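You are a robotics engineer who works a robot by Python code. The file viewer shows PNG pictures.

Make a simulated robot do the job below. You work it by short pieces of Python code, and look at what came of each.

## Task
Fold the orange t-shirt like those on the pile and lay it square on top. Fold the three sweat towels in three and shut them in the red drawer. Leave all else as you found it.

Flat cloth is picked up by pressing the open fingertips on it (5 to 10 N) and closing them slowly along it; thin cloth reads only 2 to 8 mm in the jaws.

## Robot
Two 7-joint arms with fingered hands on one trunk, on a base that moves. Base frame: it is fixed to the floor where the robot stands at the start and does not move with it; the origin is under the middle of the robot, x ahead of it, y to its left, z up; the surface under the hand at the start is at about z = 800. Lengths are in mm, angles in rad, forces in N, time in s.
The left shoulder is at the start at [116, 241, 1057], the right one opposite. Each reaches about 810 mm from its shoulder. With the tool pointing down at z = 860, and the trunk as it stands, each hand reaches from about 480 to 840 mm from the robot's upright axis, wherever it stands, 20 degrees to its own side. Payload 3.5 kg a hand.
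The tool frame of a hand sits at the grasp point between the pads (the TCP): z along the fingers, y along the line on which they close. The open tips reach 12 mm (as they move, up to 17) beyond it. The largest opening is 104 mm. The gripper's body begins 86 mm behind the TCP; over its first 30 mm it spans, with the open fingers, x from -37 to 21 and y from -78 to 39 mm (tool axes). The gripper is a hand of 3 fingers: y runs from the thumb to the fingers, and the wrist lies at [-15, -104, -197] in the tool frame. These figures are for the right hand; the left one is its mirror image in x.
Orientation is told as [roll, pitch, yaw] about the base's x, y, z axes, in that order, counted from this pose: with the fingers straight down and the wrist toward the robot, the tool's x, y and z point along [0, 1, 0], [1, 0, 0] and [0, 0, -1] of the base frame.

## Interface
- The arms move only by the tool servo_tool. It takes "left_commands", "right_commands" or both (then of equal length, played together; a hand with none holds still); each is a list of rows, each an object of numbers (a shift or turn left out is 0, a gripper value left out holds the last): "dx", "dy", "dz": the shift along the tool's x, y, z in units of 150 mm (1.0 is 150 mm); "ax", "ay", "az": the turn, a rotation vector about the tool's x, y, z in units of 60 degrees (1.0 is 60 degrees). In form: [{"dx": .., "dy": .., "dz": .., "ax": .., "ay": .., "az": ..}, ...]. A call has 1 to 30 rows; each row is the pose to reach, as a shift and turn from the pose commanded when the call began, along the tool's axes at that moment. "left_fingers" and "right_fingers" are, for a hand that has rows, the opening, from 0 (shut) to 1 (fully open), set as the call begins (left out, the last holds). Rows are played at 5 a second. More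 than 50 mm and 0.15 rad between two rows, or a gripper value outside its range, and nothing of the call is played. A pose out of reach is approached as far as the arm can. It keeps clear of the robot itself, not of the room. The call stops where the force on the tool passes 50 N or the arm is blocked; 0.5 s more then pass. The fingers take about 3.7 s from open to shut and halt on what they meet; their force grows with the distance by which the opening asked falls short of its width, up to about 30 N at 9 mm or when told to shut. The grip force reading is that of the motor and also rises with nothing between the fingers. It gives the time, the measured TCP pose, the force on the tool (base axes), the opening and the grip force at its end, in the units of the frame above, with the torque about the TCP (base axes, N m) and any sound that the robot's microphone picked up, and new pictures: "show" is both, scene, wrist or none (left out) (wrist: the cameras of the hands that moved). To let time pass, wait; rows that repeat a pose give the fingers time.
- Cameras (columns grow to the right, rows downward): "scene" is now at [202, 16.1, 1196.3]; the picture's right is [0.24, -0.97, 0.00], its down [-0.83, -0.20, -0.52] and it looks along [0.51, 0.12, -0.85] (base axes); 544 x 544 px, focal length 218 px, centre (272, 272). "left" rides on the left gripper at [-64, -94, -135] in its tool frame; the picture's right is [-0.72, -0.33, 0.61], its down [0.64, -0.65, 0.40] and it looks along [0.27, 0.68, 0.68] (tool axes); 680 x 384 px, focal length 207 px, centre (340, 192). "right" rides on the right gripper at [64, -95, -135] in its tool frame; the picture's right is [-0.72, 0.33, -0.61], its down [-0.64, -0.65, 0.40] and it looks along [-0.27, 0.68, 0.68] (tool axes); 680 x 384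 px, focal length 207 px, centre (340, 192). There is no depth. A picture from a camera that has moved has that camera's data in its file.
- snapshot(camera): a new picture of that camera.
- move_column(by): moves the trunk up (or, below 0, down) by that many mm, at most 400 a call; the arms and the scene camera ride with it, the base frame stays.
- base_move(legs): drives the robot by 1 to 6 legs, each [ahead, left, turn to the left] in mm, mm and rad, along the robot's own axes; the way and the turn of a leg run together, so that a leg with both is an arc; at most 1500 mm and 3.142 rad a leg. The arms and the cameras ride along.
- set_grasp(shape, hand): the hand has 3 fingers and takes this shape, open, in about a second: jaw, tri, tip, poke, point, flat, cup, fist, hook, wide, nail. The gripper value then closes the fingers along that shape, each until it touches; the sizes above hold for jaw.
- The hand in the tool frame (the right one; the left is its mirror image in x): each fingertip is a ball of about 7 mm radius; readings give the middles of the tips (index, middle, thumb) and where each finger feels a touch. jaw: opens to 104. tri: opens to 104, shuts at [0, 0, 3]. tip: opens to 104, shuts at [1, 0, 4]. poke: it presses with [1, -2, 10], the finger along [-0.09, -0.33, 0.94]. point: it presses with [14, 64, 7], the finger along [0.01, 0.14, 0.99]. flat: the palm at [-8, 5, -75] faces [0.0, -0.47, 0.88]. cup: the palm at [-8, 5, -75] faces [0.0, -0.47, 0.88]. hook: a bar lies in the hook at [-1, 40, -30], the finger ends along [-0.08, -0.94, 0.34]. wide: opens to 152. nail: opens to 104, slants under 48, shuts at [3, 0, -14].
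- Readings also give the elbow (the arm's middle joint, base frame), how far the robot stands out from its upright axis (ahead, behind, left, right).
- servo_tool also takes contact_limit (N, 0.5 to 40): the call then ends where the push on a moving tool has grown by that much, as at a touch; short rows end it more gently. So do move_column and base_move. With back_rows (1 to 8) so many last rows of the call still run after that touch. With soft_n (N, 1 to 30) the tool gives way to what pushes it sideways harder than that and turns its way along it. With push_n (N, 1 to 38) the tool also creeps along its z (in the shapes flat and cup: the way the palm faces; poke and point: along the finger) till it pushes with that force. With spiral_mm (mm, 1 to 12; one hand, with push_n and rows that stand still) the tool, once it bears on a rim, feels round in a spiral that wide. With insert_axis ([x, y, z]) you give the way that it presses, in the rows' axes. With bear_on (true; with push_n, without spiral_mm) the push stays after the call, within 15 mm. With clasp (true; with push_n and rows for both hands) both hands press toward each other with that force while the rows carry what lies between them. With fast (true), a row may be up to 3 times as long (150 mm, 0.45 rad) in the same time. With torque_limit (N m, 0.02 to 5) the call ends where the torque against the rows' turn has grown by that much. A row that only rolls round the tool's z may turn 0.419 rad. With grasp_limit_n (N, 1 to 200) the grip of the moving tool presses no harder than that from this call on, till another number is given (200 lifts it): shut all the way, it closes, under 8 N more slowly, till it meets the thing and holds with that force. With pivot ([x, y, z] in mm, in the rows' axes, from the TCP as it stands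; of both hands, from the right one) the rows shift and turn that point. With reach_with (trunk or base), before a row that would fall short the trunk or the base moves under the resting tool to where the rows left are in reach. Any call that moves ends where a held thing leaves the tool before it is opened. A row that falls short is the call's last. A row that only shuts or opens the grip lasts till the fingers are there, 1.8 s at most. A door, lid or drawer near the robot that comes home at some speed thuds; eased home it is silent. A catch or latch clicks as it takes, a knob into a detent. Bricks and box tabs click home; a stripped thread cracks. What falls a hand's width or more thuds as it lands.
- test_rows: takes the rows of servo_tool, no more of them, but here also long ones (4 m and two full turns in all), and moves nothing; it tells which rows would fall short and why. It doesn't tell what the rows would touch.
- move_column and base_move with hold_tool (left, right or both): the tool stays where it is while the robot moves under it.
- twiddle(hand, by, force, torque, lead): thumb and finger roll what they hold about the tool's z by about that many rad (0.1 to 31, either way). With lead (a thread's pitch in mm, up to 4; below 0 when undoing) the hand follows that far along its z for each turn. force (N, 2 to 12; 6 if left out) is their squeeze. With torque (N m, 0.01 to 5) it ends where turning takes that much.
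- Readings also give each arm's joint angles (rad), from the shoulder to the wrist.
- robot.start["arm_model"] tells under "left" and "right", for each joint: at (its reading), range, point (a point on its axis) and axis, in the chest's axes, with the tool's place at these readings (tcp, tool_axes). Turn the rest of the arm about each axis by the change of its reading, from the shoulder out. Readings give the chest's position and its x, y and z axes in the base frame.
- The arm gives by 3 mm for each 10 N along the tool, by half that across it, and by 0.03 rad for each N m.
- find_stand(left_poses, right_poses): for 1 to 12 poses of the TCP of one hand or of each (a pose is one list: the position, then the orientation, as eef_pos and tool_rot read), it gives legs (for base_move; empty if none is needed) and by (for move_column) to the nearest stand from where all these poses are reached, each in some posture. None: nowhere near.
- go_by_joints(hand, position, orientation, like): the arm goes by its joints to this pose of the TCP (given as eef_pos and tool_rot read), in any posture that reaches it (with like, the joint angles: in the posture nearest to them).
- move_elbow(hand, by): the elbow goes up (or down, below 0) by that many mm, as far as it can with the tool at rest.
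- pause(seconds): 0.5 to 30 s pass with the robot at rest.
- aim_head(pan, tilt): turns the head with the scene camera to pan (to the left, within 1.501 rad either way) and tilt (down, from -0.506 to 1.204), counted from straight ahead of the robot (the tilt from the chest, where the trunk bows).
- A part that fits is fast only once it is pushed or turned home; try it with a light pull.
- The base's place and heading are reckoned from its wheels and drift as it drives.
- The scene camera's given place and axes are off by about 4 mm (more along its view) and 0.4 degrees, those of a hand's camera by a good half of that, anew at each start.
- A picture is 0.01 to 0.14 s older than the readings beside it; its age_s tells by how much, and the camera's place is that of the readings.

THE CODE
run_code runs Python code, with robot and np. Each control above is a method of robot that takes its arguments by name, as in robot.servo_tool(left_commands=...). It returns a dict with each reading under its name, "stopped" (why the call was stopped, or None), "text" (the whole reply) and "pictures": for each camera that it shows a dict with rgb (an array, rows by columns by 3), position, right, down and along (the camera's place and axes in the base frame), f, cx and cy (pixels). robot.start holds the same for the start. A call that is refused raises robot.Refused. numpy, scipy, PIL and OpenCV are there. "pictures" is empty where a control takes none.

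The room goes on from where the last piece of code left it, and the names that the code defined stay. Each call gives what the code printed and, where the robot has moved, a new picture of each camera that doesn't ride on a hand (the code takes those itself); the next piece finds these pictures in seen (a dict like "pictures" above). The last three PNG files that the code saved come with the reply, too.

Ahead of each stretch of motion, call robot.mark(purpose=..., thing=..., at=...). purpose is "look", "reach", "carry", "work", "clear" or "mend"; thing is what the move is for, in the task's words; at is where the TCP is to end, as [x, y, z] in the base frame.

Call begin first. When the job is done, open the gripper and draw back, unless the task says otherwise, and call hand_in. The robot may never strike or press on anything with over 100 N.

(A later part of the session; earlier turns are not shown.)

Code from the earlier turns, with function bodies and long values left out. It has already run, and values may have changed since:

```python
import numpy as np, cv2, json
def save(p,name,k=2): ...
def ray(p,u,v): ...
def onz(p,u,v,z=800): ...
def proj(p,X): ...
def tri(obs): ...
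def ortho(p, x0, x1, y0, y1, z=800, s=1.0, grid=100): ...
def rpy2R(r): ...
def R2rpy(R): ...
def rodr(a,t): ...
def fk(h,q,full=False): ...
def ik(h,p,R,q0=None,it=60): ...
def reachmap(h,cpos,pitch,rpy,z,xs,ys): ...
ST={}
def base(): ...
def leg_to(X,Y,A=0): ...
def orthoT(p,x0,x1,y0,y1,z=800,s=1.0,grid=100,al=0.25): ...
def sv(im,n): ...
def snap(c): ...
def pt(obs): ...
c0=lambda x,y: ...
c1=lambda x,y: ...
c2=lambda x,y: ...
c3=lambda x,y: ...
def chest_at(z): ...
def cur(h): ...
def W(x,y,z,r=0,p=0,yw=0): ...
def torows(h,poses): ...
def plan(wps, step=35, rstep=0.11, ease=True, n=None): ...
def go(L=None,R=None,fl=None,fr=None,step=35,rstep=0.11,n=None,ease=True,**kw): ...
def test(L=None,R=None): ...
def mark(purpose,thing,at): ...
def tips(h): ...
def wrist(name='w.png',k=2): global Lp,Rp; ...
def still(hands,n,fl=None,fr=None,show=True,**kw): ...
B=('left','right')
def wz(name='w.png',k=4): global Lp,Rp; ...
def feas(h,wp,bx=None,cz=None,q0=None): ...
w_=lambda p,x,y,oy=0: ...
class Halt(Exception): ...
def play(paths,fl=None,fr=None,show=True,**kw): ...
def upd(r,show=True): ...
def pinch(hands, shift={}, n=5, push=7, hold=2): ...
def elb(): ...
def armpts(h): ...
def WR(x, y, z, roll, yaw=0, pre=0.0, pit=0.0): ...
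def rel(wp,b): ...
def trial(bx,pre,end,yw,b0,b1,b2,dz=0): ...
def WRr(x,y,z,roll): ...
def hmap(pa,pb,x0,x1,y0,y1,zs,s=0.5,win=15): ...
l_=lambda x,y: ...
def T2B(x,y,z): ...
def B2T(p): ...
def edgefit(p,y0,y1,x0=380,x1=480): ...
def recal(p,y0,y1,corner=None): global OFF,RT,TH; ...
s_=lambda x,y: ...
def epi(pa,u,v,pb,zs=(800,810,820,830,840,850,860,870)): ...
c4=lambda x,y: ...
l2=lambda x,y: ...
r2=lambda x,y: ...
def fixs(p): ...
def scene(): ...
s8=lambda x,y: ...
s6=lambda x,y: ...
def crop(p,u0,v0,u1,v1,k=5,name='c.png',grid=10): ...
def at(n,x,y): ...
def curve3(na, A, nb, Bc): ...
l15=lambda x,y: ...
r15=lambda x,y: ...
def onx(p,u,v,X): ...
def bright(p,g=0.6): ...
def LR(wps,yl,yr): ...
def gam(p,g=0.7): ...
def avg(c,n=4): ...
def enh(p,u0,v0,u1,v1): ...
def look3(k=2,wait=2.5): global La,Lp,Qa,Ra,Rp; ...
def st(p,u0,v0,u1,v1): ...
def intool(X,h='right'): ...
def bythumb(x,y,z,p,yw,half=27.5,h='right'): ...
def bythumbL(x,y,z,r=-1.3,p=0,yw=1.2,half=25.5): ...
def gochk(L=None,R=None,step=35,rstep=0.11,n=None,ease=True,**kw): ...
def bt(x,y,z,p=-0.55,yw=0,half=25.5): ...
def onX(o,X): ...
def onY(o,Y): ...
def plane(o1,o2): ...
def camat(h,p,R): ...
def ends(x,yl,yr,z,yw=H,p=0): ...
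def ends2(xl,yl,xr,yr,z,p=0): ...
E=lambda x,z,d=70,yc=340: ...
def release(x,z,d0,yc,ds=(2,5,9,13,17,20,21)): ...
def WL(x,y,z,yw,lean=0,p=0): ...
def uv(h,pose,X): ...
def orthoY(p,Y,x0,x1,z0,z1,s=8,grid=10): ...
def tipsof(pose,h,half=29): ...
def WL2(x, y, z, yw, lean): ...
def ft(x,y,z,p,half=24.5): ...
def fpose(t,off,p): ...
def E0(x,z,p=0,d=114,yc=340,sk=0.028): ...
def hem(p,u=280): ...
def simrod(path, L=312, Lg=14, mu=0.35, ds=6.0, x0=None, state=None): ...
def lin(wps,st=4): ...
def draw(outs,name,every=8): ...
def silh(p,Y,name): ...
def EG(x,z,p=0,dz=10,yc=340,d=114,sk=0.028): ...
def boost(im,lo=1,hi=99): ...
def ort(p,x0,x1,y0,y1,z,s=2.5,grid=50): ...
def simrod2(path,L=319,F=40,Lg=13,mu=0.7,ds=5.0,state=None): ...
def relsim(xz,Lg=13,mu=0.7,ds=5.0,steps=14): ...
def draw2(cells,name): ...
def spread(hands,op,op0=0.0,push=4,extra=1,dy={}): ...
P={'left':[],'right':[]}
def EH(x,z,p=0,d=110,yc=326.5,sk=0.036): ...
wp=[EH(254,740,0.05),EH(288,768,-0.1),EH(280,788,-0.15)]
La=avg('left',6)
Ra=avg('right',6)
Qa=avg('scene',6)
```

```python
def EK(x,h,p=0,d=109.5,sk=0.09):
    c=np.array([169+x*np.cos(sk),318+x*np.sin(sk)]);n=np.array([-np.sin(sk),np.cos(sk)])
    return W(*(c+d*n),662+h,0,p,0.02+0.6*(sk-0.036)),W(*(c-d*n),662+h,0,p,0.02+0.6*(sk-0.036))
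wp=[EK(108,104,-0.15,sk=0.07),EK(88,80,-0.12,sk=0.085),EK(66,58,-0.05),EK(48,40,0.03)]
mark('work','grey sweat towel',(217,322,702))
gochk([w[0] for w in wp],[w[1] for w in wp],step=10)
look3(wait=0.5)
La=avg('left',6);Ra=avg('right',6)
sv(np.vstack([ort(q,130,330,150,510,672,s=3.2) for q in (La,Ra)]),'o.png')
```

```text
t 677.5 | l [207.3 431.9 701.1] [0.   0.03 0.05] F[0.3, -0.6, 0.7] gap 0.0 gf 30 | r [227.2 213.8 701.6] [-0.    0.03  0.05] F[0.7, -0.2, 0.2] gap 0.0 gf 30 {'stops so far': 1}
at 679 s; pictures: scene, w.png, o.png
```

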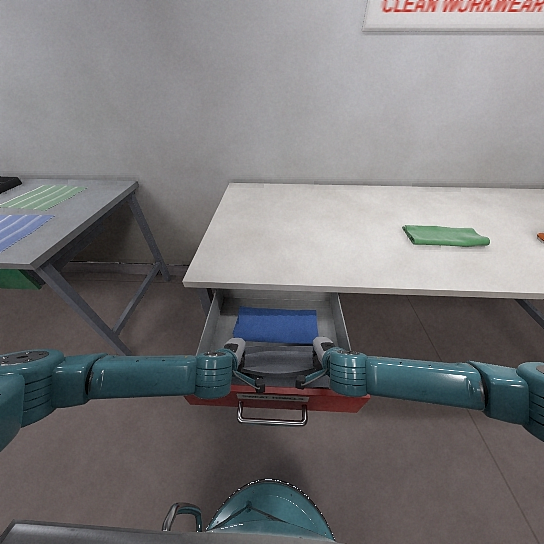

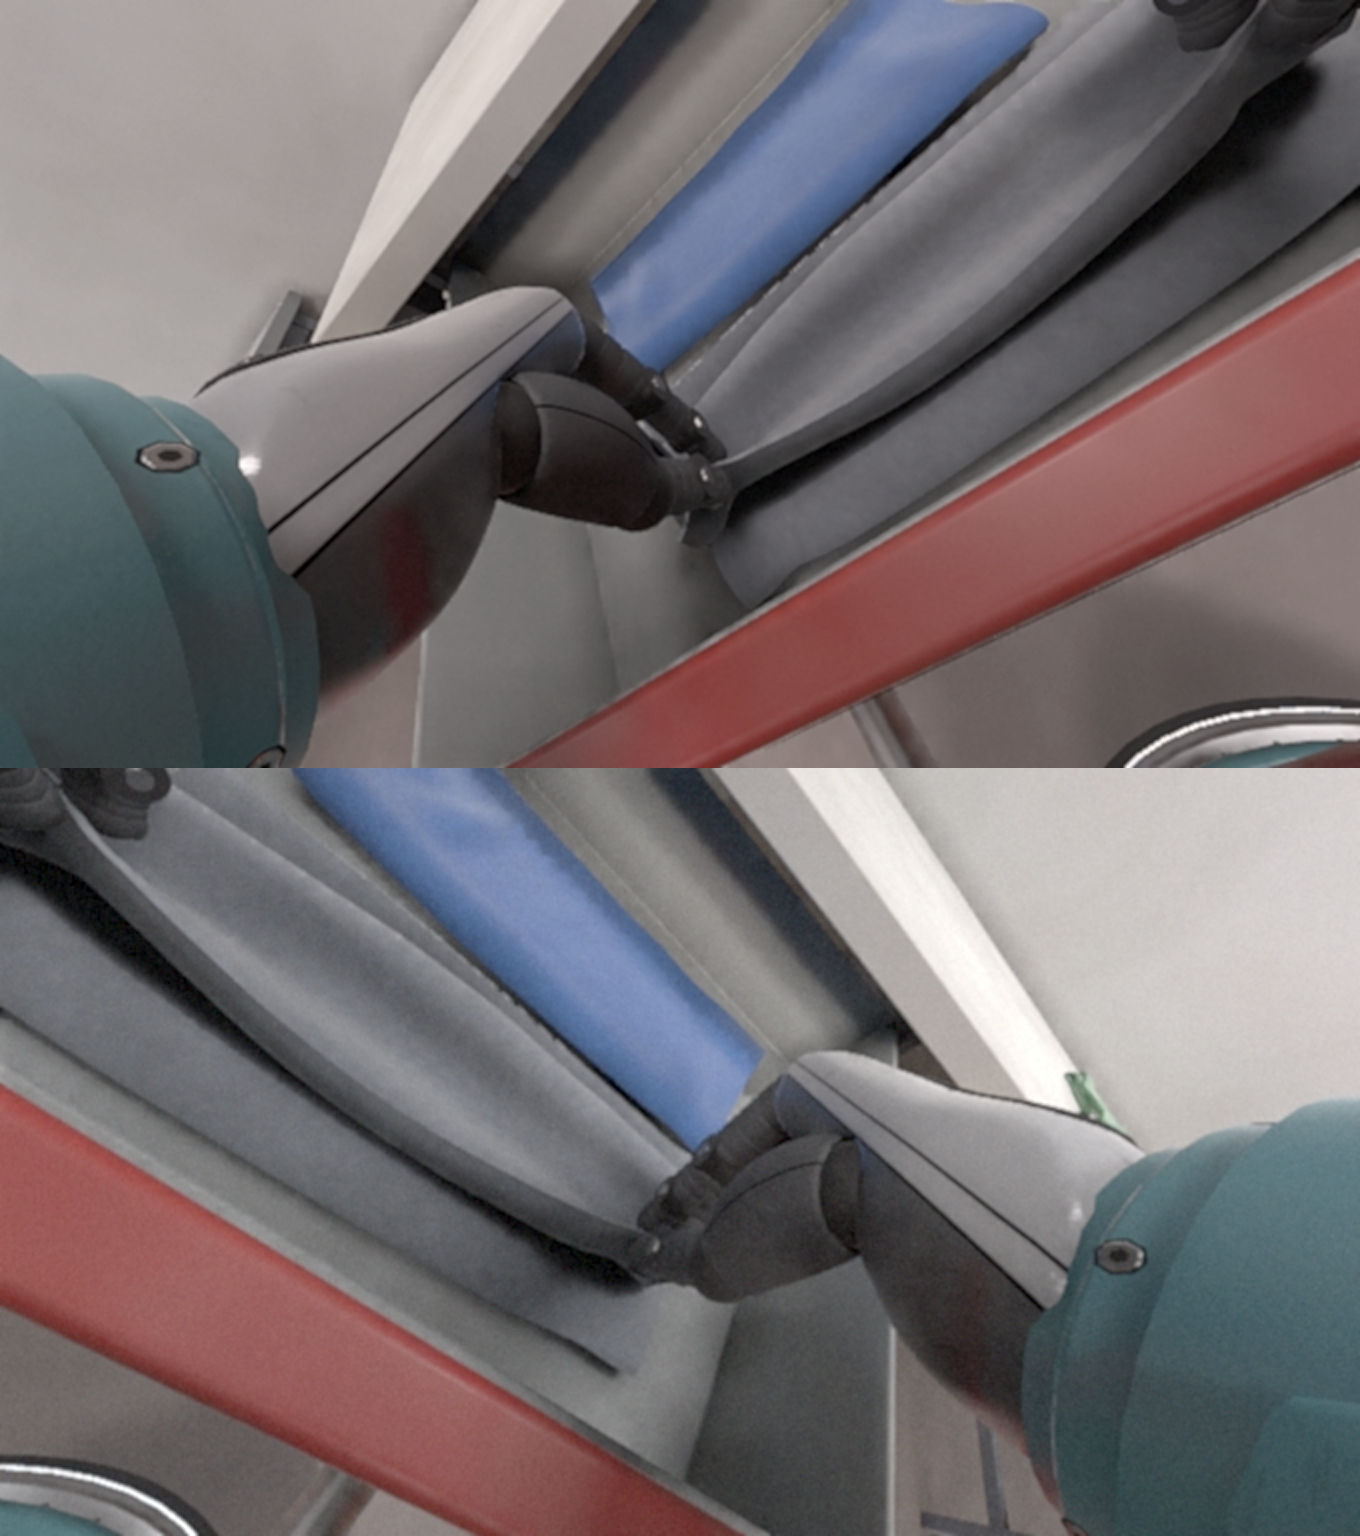

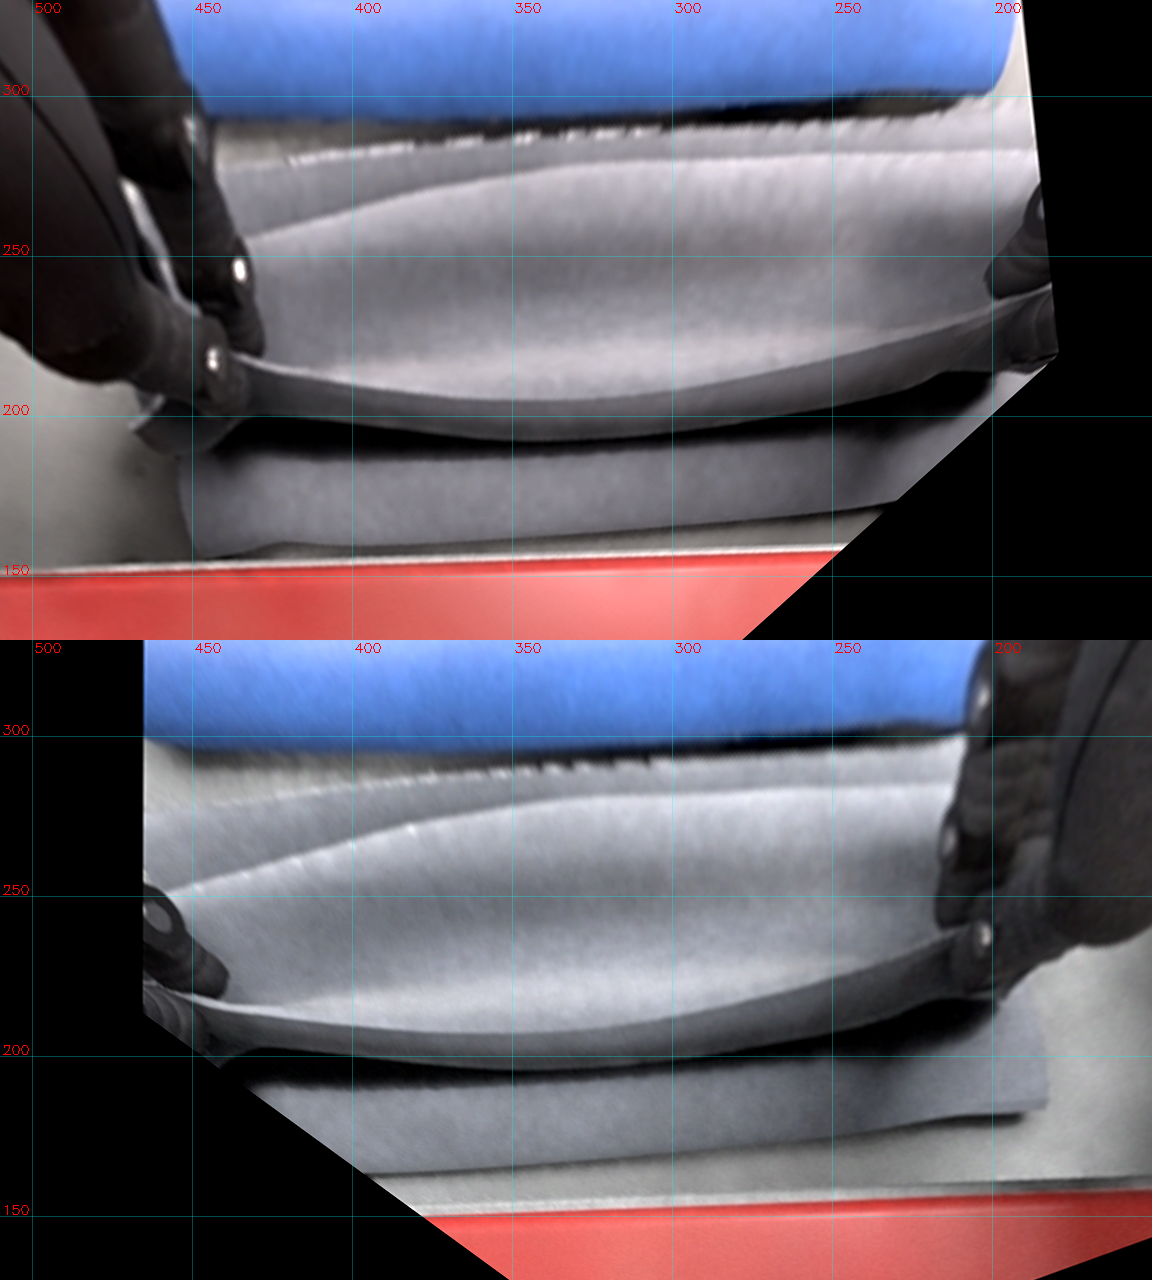

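```python
print(ST['left_fingertips'],ST['right_fingertips'])
print([ (k,v) for k,v in ST.items() if 'touch' in k or 'finger' in k])
La=avg('left',10);Ra=avg('right',10)
crop(gam(La),300,180,410,300,k=9,name='c0.png')
crop(gam(Ra),270,180,380,300,k=9,name='c1.png')
crop(st(La,380,20,600,200),330,0,680,260,k=4,name='c2.png')
```

```text
[[-6.9, 6.0, 4.8], [13.3, -0.4, 2.8], [-0.8, -6.4, 3.9]] [[6.0, 3.8, 3.9], [-8.9, 3.4, 4.0], [0.9, -10.8, 4.3]]
[('left_finger_gap', 0.0), ('left_finger_force', 30.4), ('left_fingertips', [[-6.9, 6.0, 4.8], [13.3, -0.4, 2.8], [-0.8, -6.4, 3.9]]), ('right_finger_gap', 0.0), ('right_finger_force', 29.9), ('right_fingertips', [[6.0, 3.8, 3.9], [-8.9, 3.4, 4.0], [0.9, -10.8, 4.3]]), ('right_touch', [None, None, [2.5, -26.9, 12.5]]), ('left_touch', [[-7.5, 5.9, -6.5], [7.1, 2.6, -3.6], [-1.7, -4.1, -6.9]])]
at 679 s; pictures: c0.png, c1.png, c2.png
```

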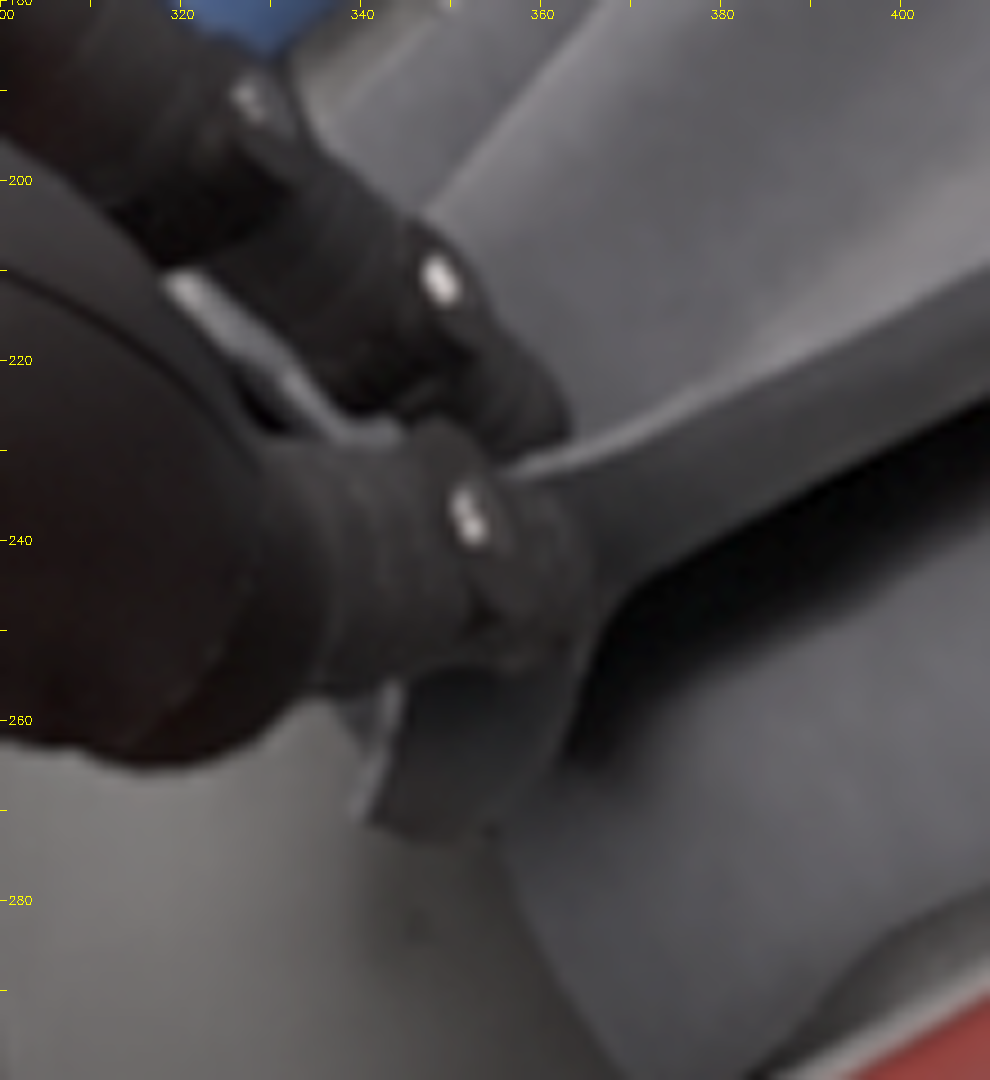

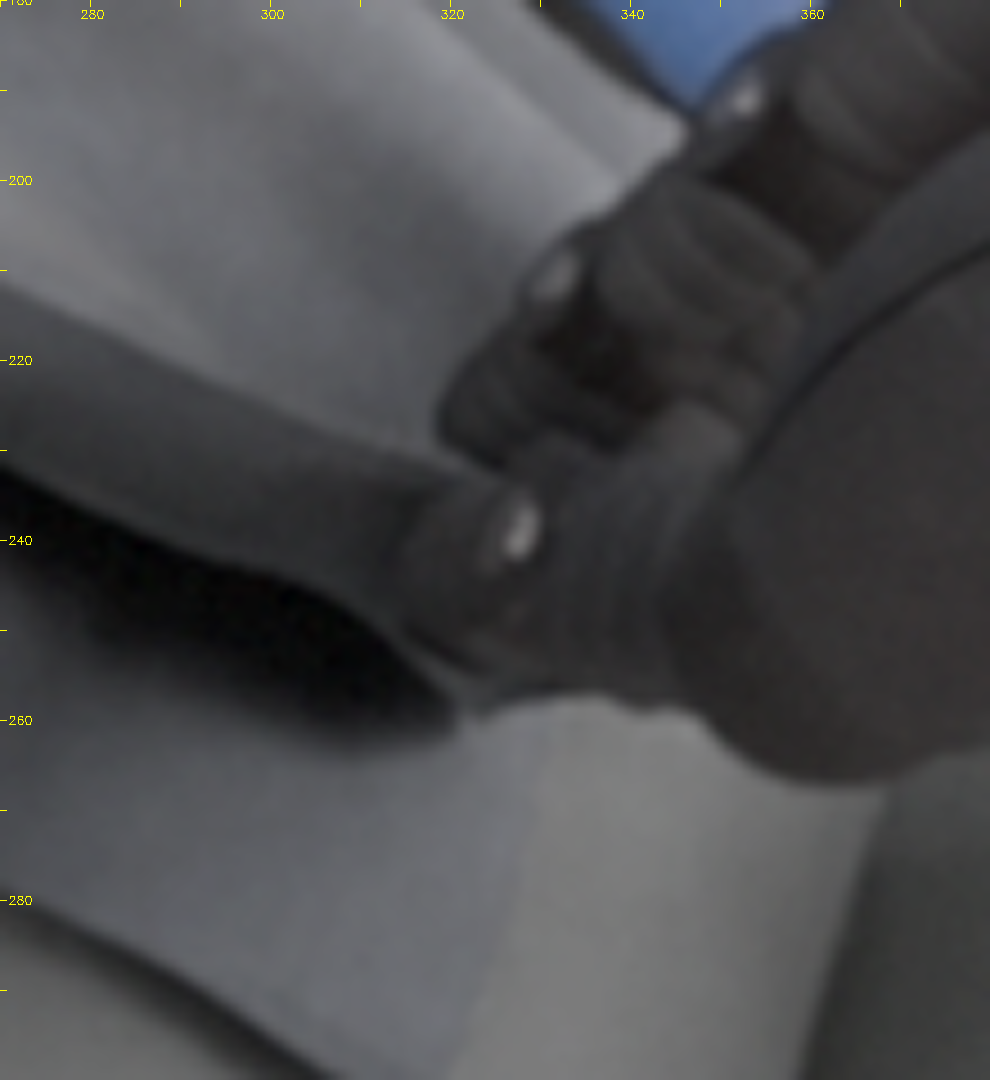

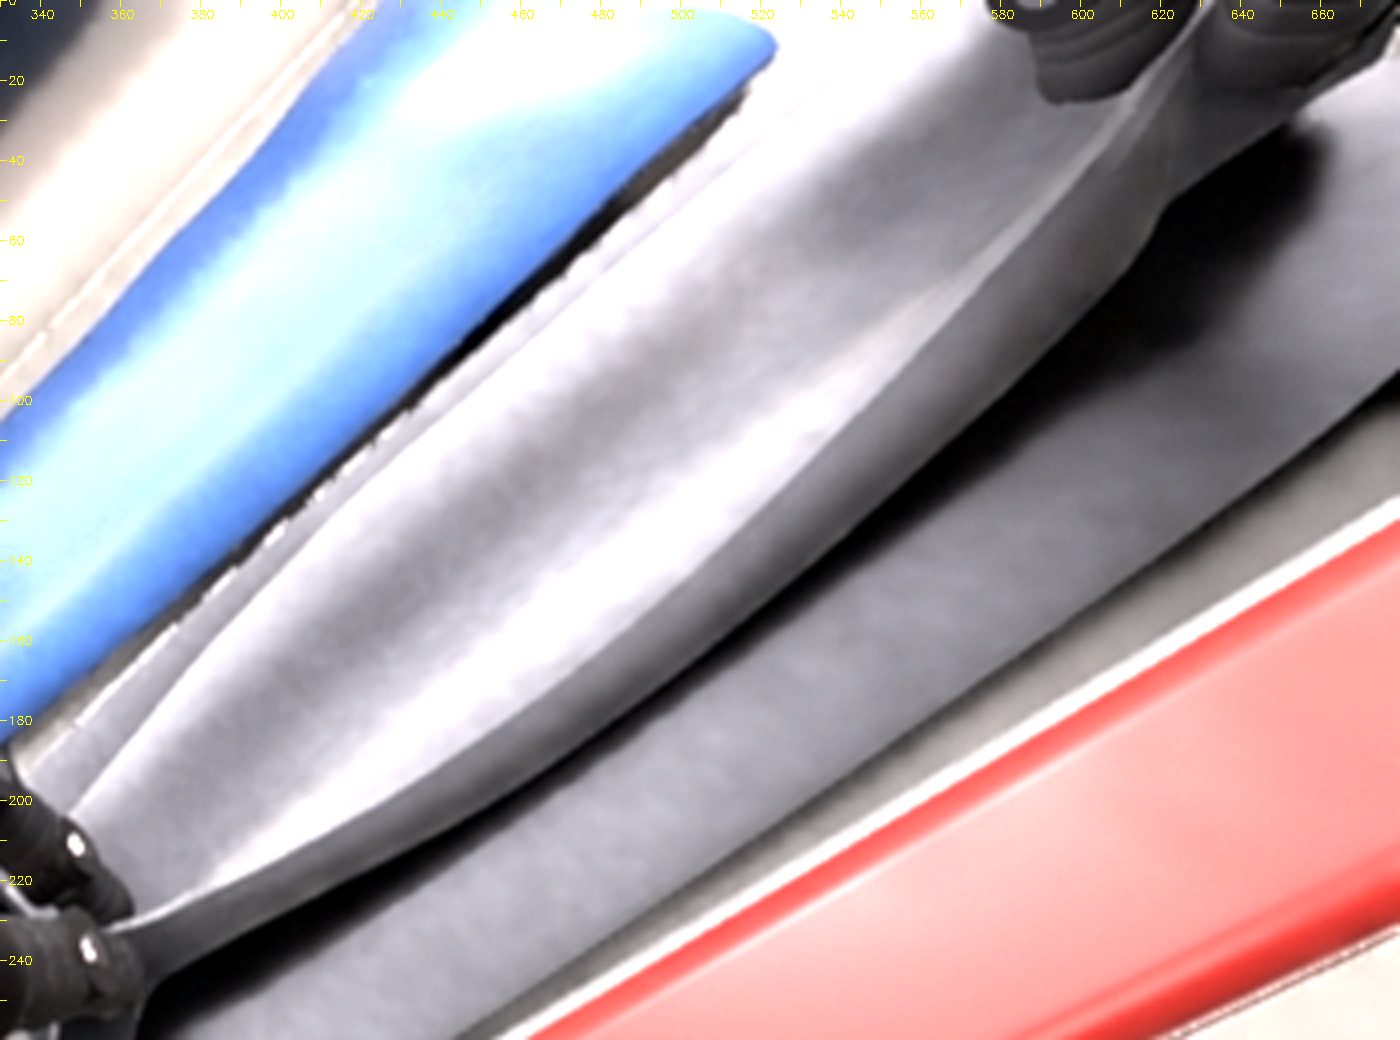

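```python
Qa=avg('scene',16)
sv(np.vstack([ort(q,150,340,150,510,672,s=3.2,grid=25) for q in (La,Qa)]),'o.png')
print(B2T(Qa['position']),B2T(La['position']),B2T(Ra['position']))
for q,nm in((La,'L'),(Ra,'R'),(Qa,'S')):
    for Y in (400,330,260):
        im=orthoT(q,220,320,Y-12,Y+12,z=672,s=1,grid=0).astype(float).mean(2).mean(1)[::-1]
        print(nm,Y,' '.join('%d'%v for v in im[::3]))
```

```text
[ -50.63376266  321.94651023 1309.9       ] [119.93536474 362.63213835 839.3       ] [133.82941895 272.84062841 838.9       ]
L 400 69 68 67 65 62 61 60 61 63 65 72 81 90 97 94 79 66 70 74 77 92 80 44 43 42 51 58 65 69 74 77 81 85 90
L 330 100 91 84 80 77 71 65 61 59 59 60 63 69 75 82 86 90 96 103 100 79 82 83 43 22 50 58 64 69 73 76 79 83 87
L 260 93 95 88 80 77 77 77 76 74 71 68 68 72 76 82 88 94 99 105 112 113 89 95 94 26 7 32 62 66 72 77 81 84 88
R 400 84 73 71 69 66 63 61 61 61 62 65 71 81 89 99 96 82 67 70 75 80 91 77 58 48 44 51 60 67 72 76 79 84 89
R 330 106 104 98 90 84 80 74 68 63 61 61 61 65 70 78 83 88 94 99 108 92 77 82 76 26 26 53 60 66 71 75 79 83 86
R 260 59 77 88 87 80 77 78 78 77 75 71 69 69 72 75 83 89 94 99 105 112 101 85 88 89 34 4 42 62 66 71 75 79 82
S 400 74 52 61 61 59 59 57 59 61 61 66 79 88 83 80 66 64 62 63 65 66 71 72 83 80 80 90 65 47 55 62 68 72 78
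S 330 82 82 81 80 73 66 65 60 60 58 56 59 62 70 79 88 86 89 87 66 66 68 67 70 73 67 73 71 55 60 68 69 71 76
S 260 70 72 76 73 68 67 69 71 66 66 64 62 67 68 78 82 87 89 91 87 74 74 77 75 80 105 27 11 28 60 78 75 75 76
at 679 s; pictures: o.png
```

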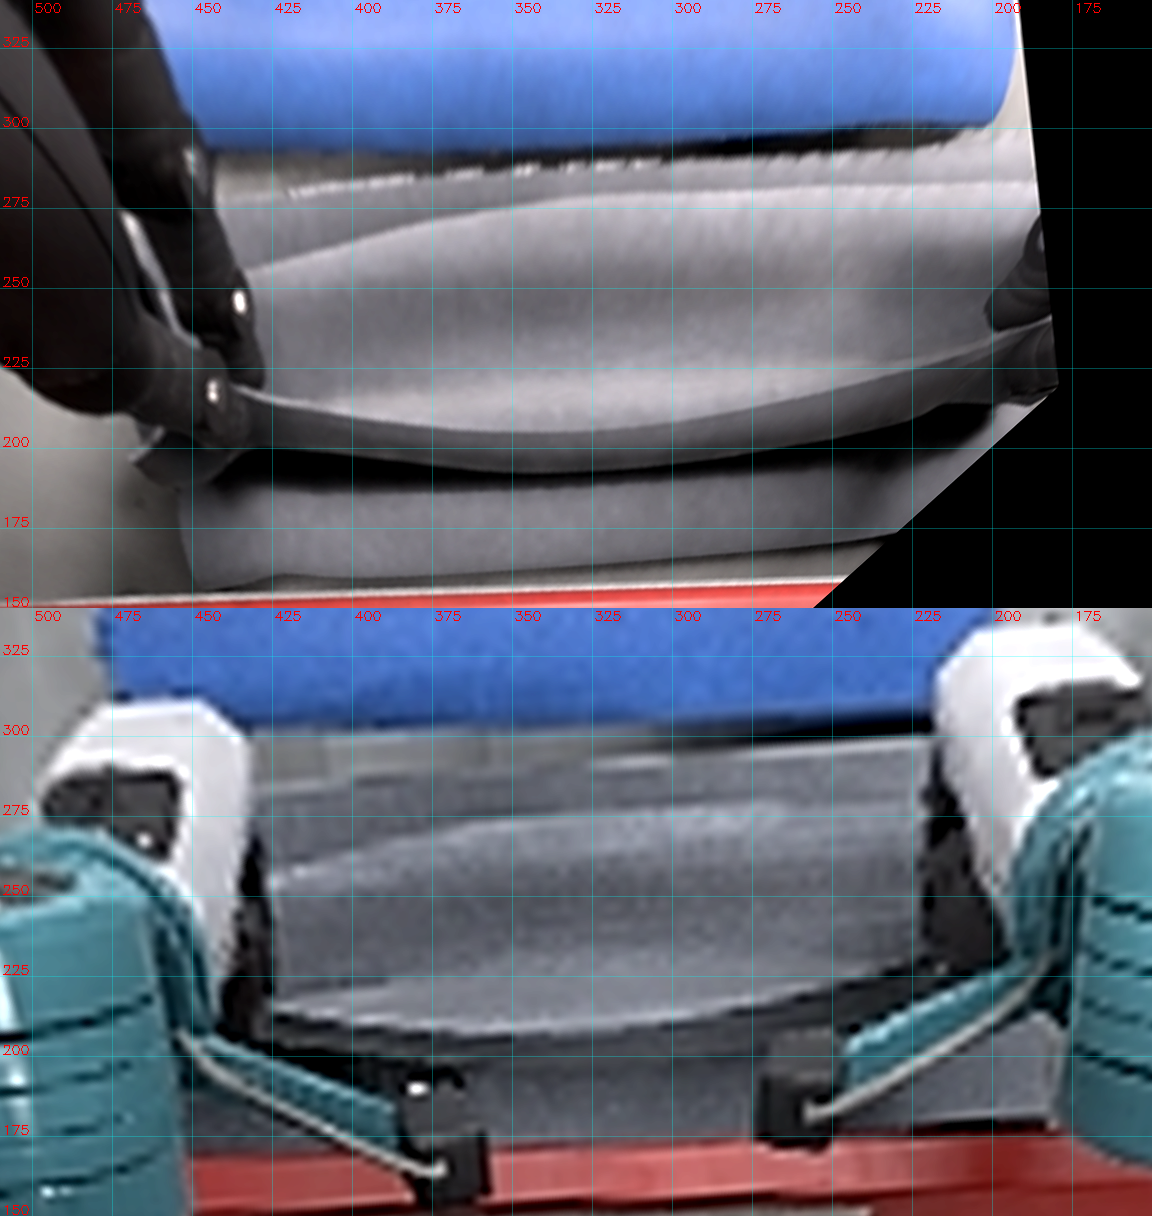

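```python
def EP(x,z,p=0,sk=0.02,yc=327,d=109.5,yw=0.02):
    return W(x-d*sk,yc+d,z,0,p,yw),W(x+d*sk,yc-d,z,0,p,yw)
wp=[EP(255,742,0.0,0.07,325,yw=0.04),EP(305,778,-0.05,0.04,328),EP(354,768,-0.12,0.015,330),EP(362,742,-0.15,0.015,330),EP(366,718,-0.15,0.015,330)]
mark('mend','grey sweat towel',(366,330,718))
gochk([w[0] for w in wp],[w[1] for w in wp],step=16)
look3(wait=0.5)
Qa=avg('scene',6);La=avg('left',4);Ra=avg('right',4)
sv(np.vstack([ort(q,130,420,130,530,657,s=1.8) for q in (La,Ra,Qa)]),'o.png')
```

```text
t 682.6 | l [364.4 439.6 718.7] [-0.   -0.15  0.02] F[0.3, -0.2, 0.2] gap 0.0 gf 30 | r [367.2 220.2 718.7] [ 0.   -0.15  0.02] F[0.1, 0.8, 0.7] gap 0.0 gf 30 {'stops so far': 1}
at 683 s; pictures: scene, w.png, o.png
```

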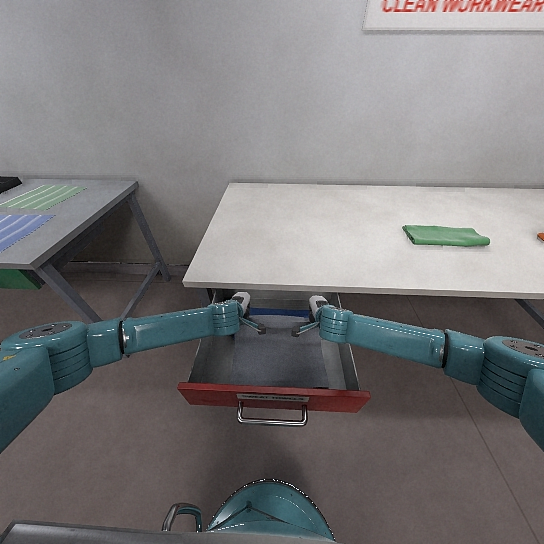

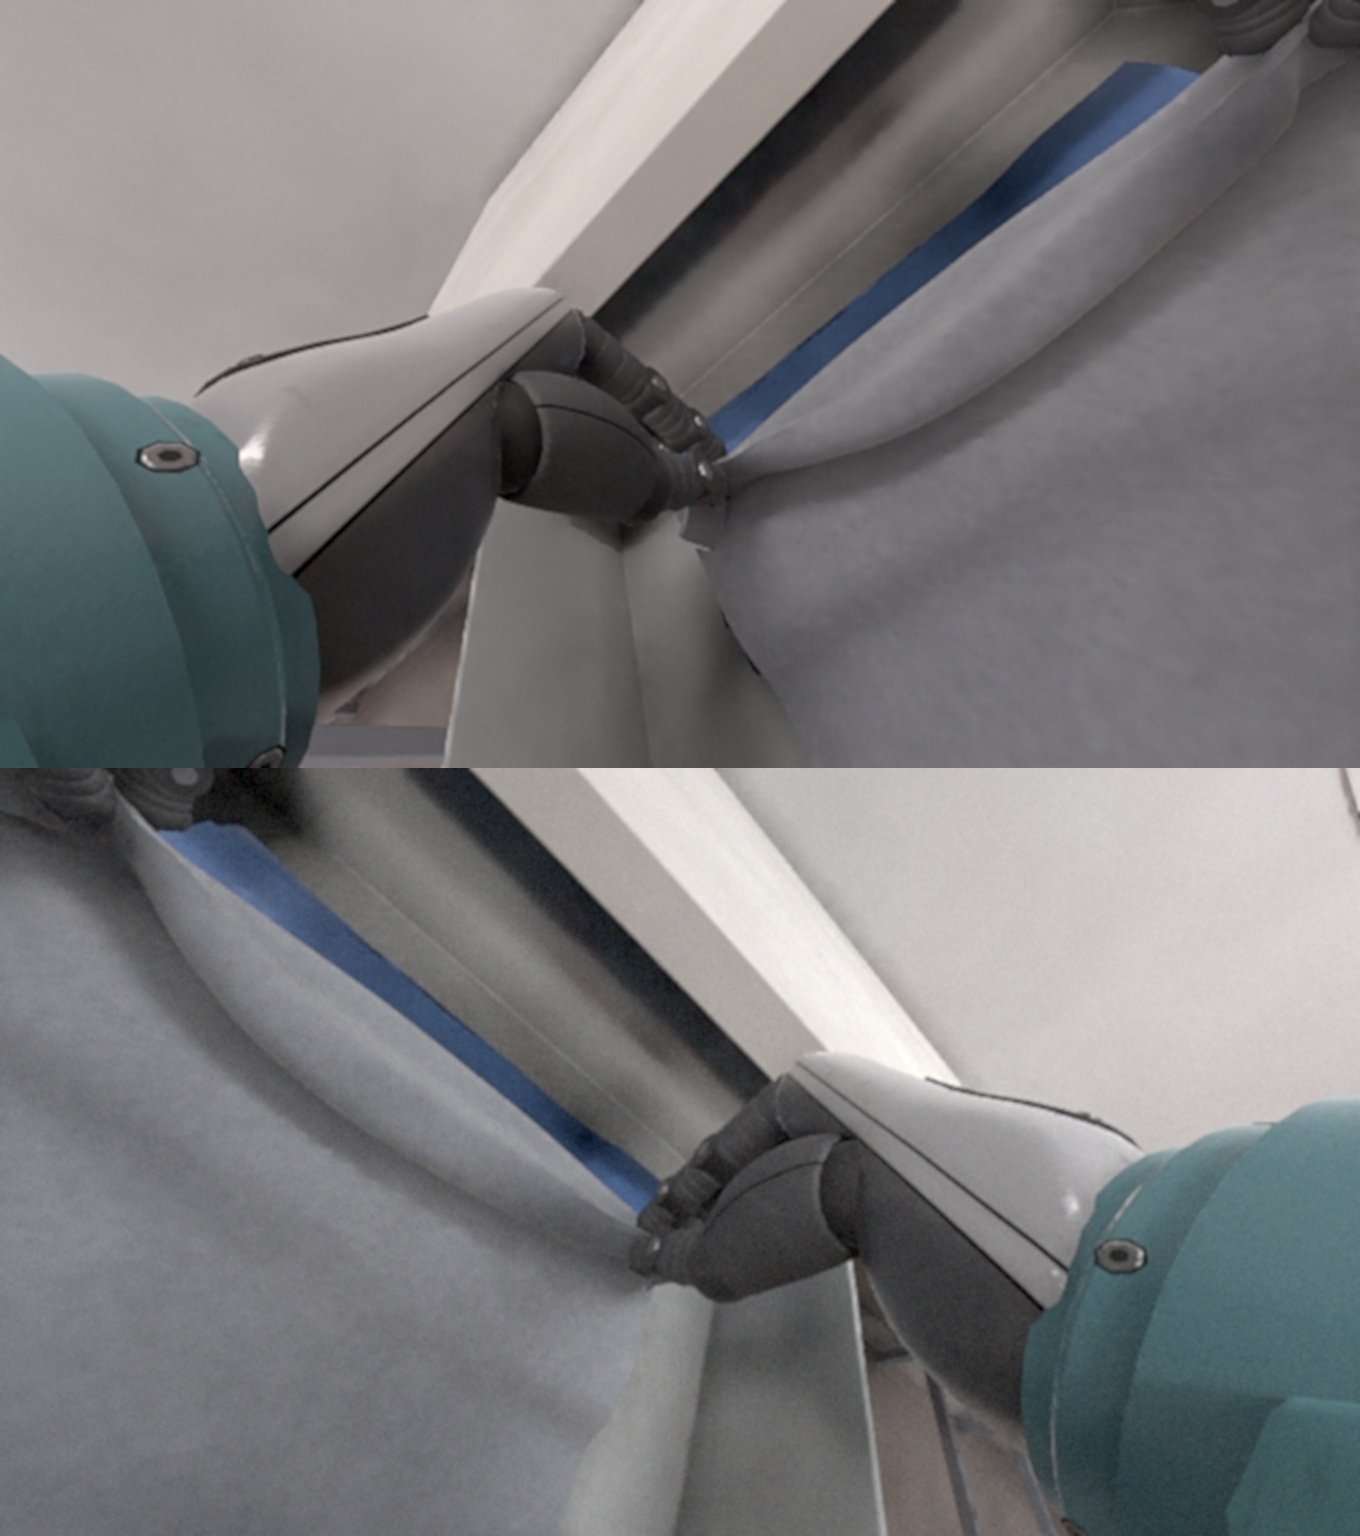

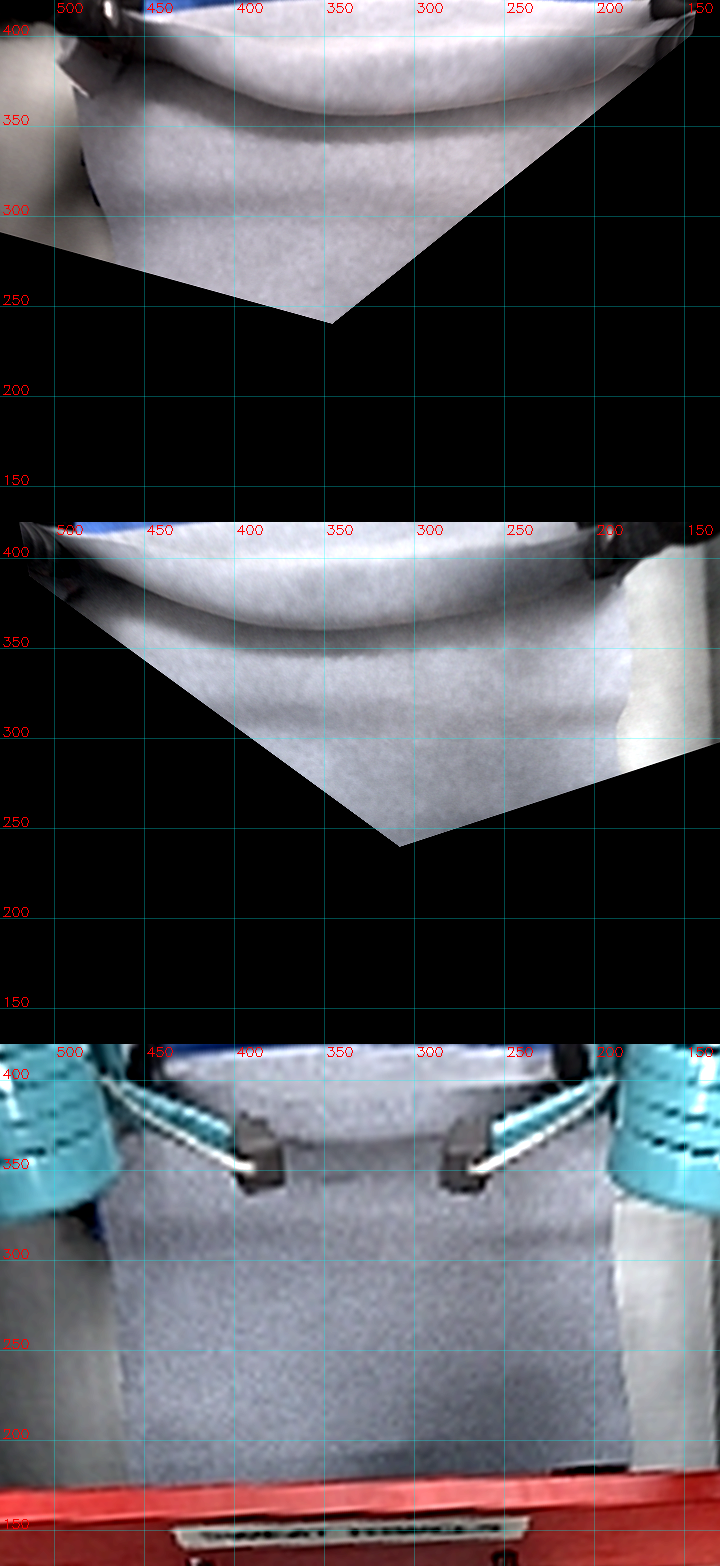

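```python
mark('clear','grey sweat towel',(222,320,716))
wp=[EP(367,720,-0.15,0.015,330),EP(366,728,-0.13,0.015,330),EP(356,750,-0.05,0.02,328)]
gochk([w[0] for w in wp],[w[1] for w in wp],step=9,fl=0.28,fr=0.28)
mark('reach','grey sweat towel',(212,318,712))
gochk([W(290,436,752,0,0.1,0.04),W(204,434,712,0,0.28,0.06)],[W(300,210,752,0,0.1,0.04),W(220,203,712,0,0.22,0.06)],step=30)
look3(wait=0.5)
La=avg('left',6);Ra=avg('right',6)
sv(np.vstack([ort(q,130,330,150,510,657,s=3.2,grid=25) for q in (La,Ra)]),'o.png')
```

```text
t 684.4 | l [353.9 437.8 750.7] [ 0.   -0.05  0.02] F[0.3, -0.6, -0.3] gap 29.4 gf 0 | r [358.8 218.5 749.7] [-0.01 -0.05  0.02] F[0.3, 0.8, 0.1] gap 31.1 gf 0 {'stops so far': 1}
t 686.4 | l [203.5 434.3 711.3] [0.   0.28 0.06] F[0.2, -0.9, 1.3] gap 29.4 gf 0 | r [219.3 202.8 712. ] [0.01 0.22 0.06] F[1.3, 0.0, -0.1] gap 30.8 gf 0 {'stops so far': 1}
at 686 s; pictures: scene, w.png, o.png
```

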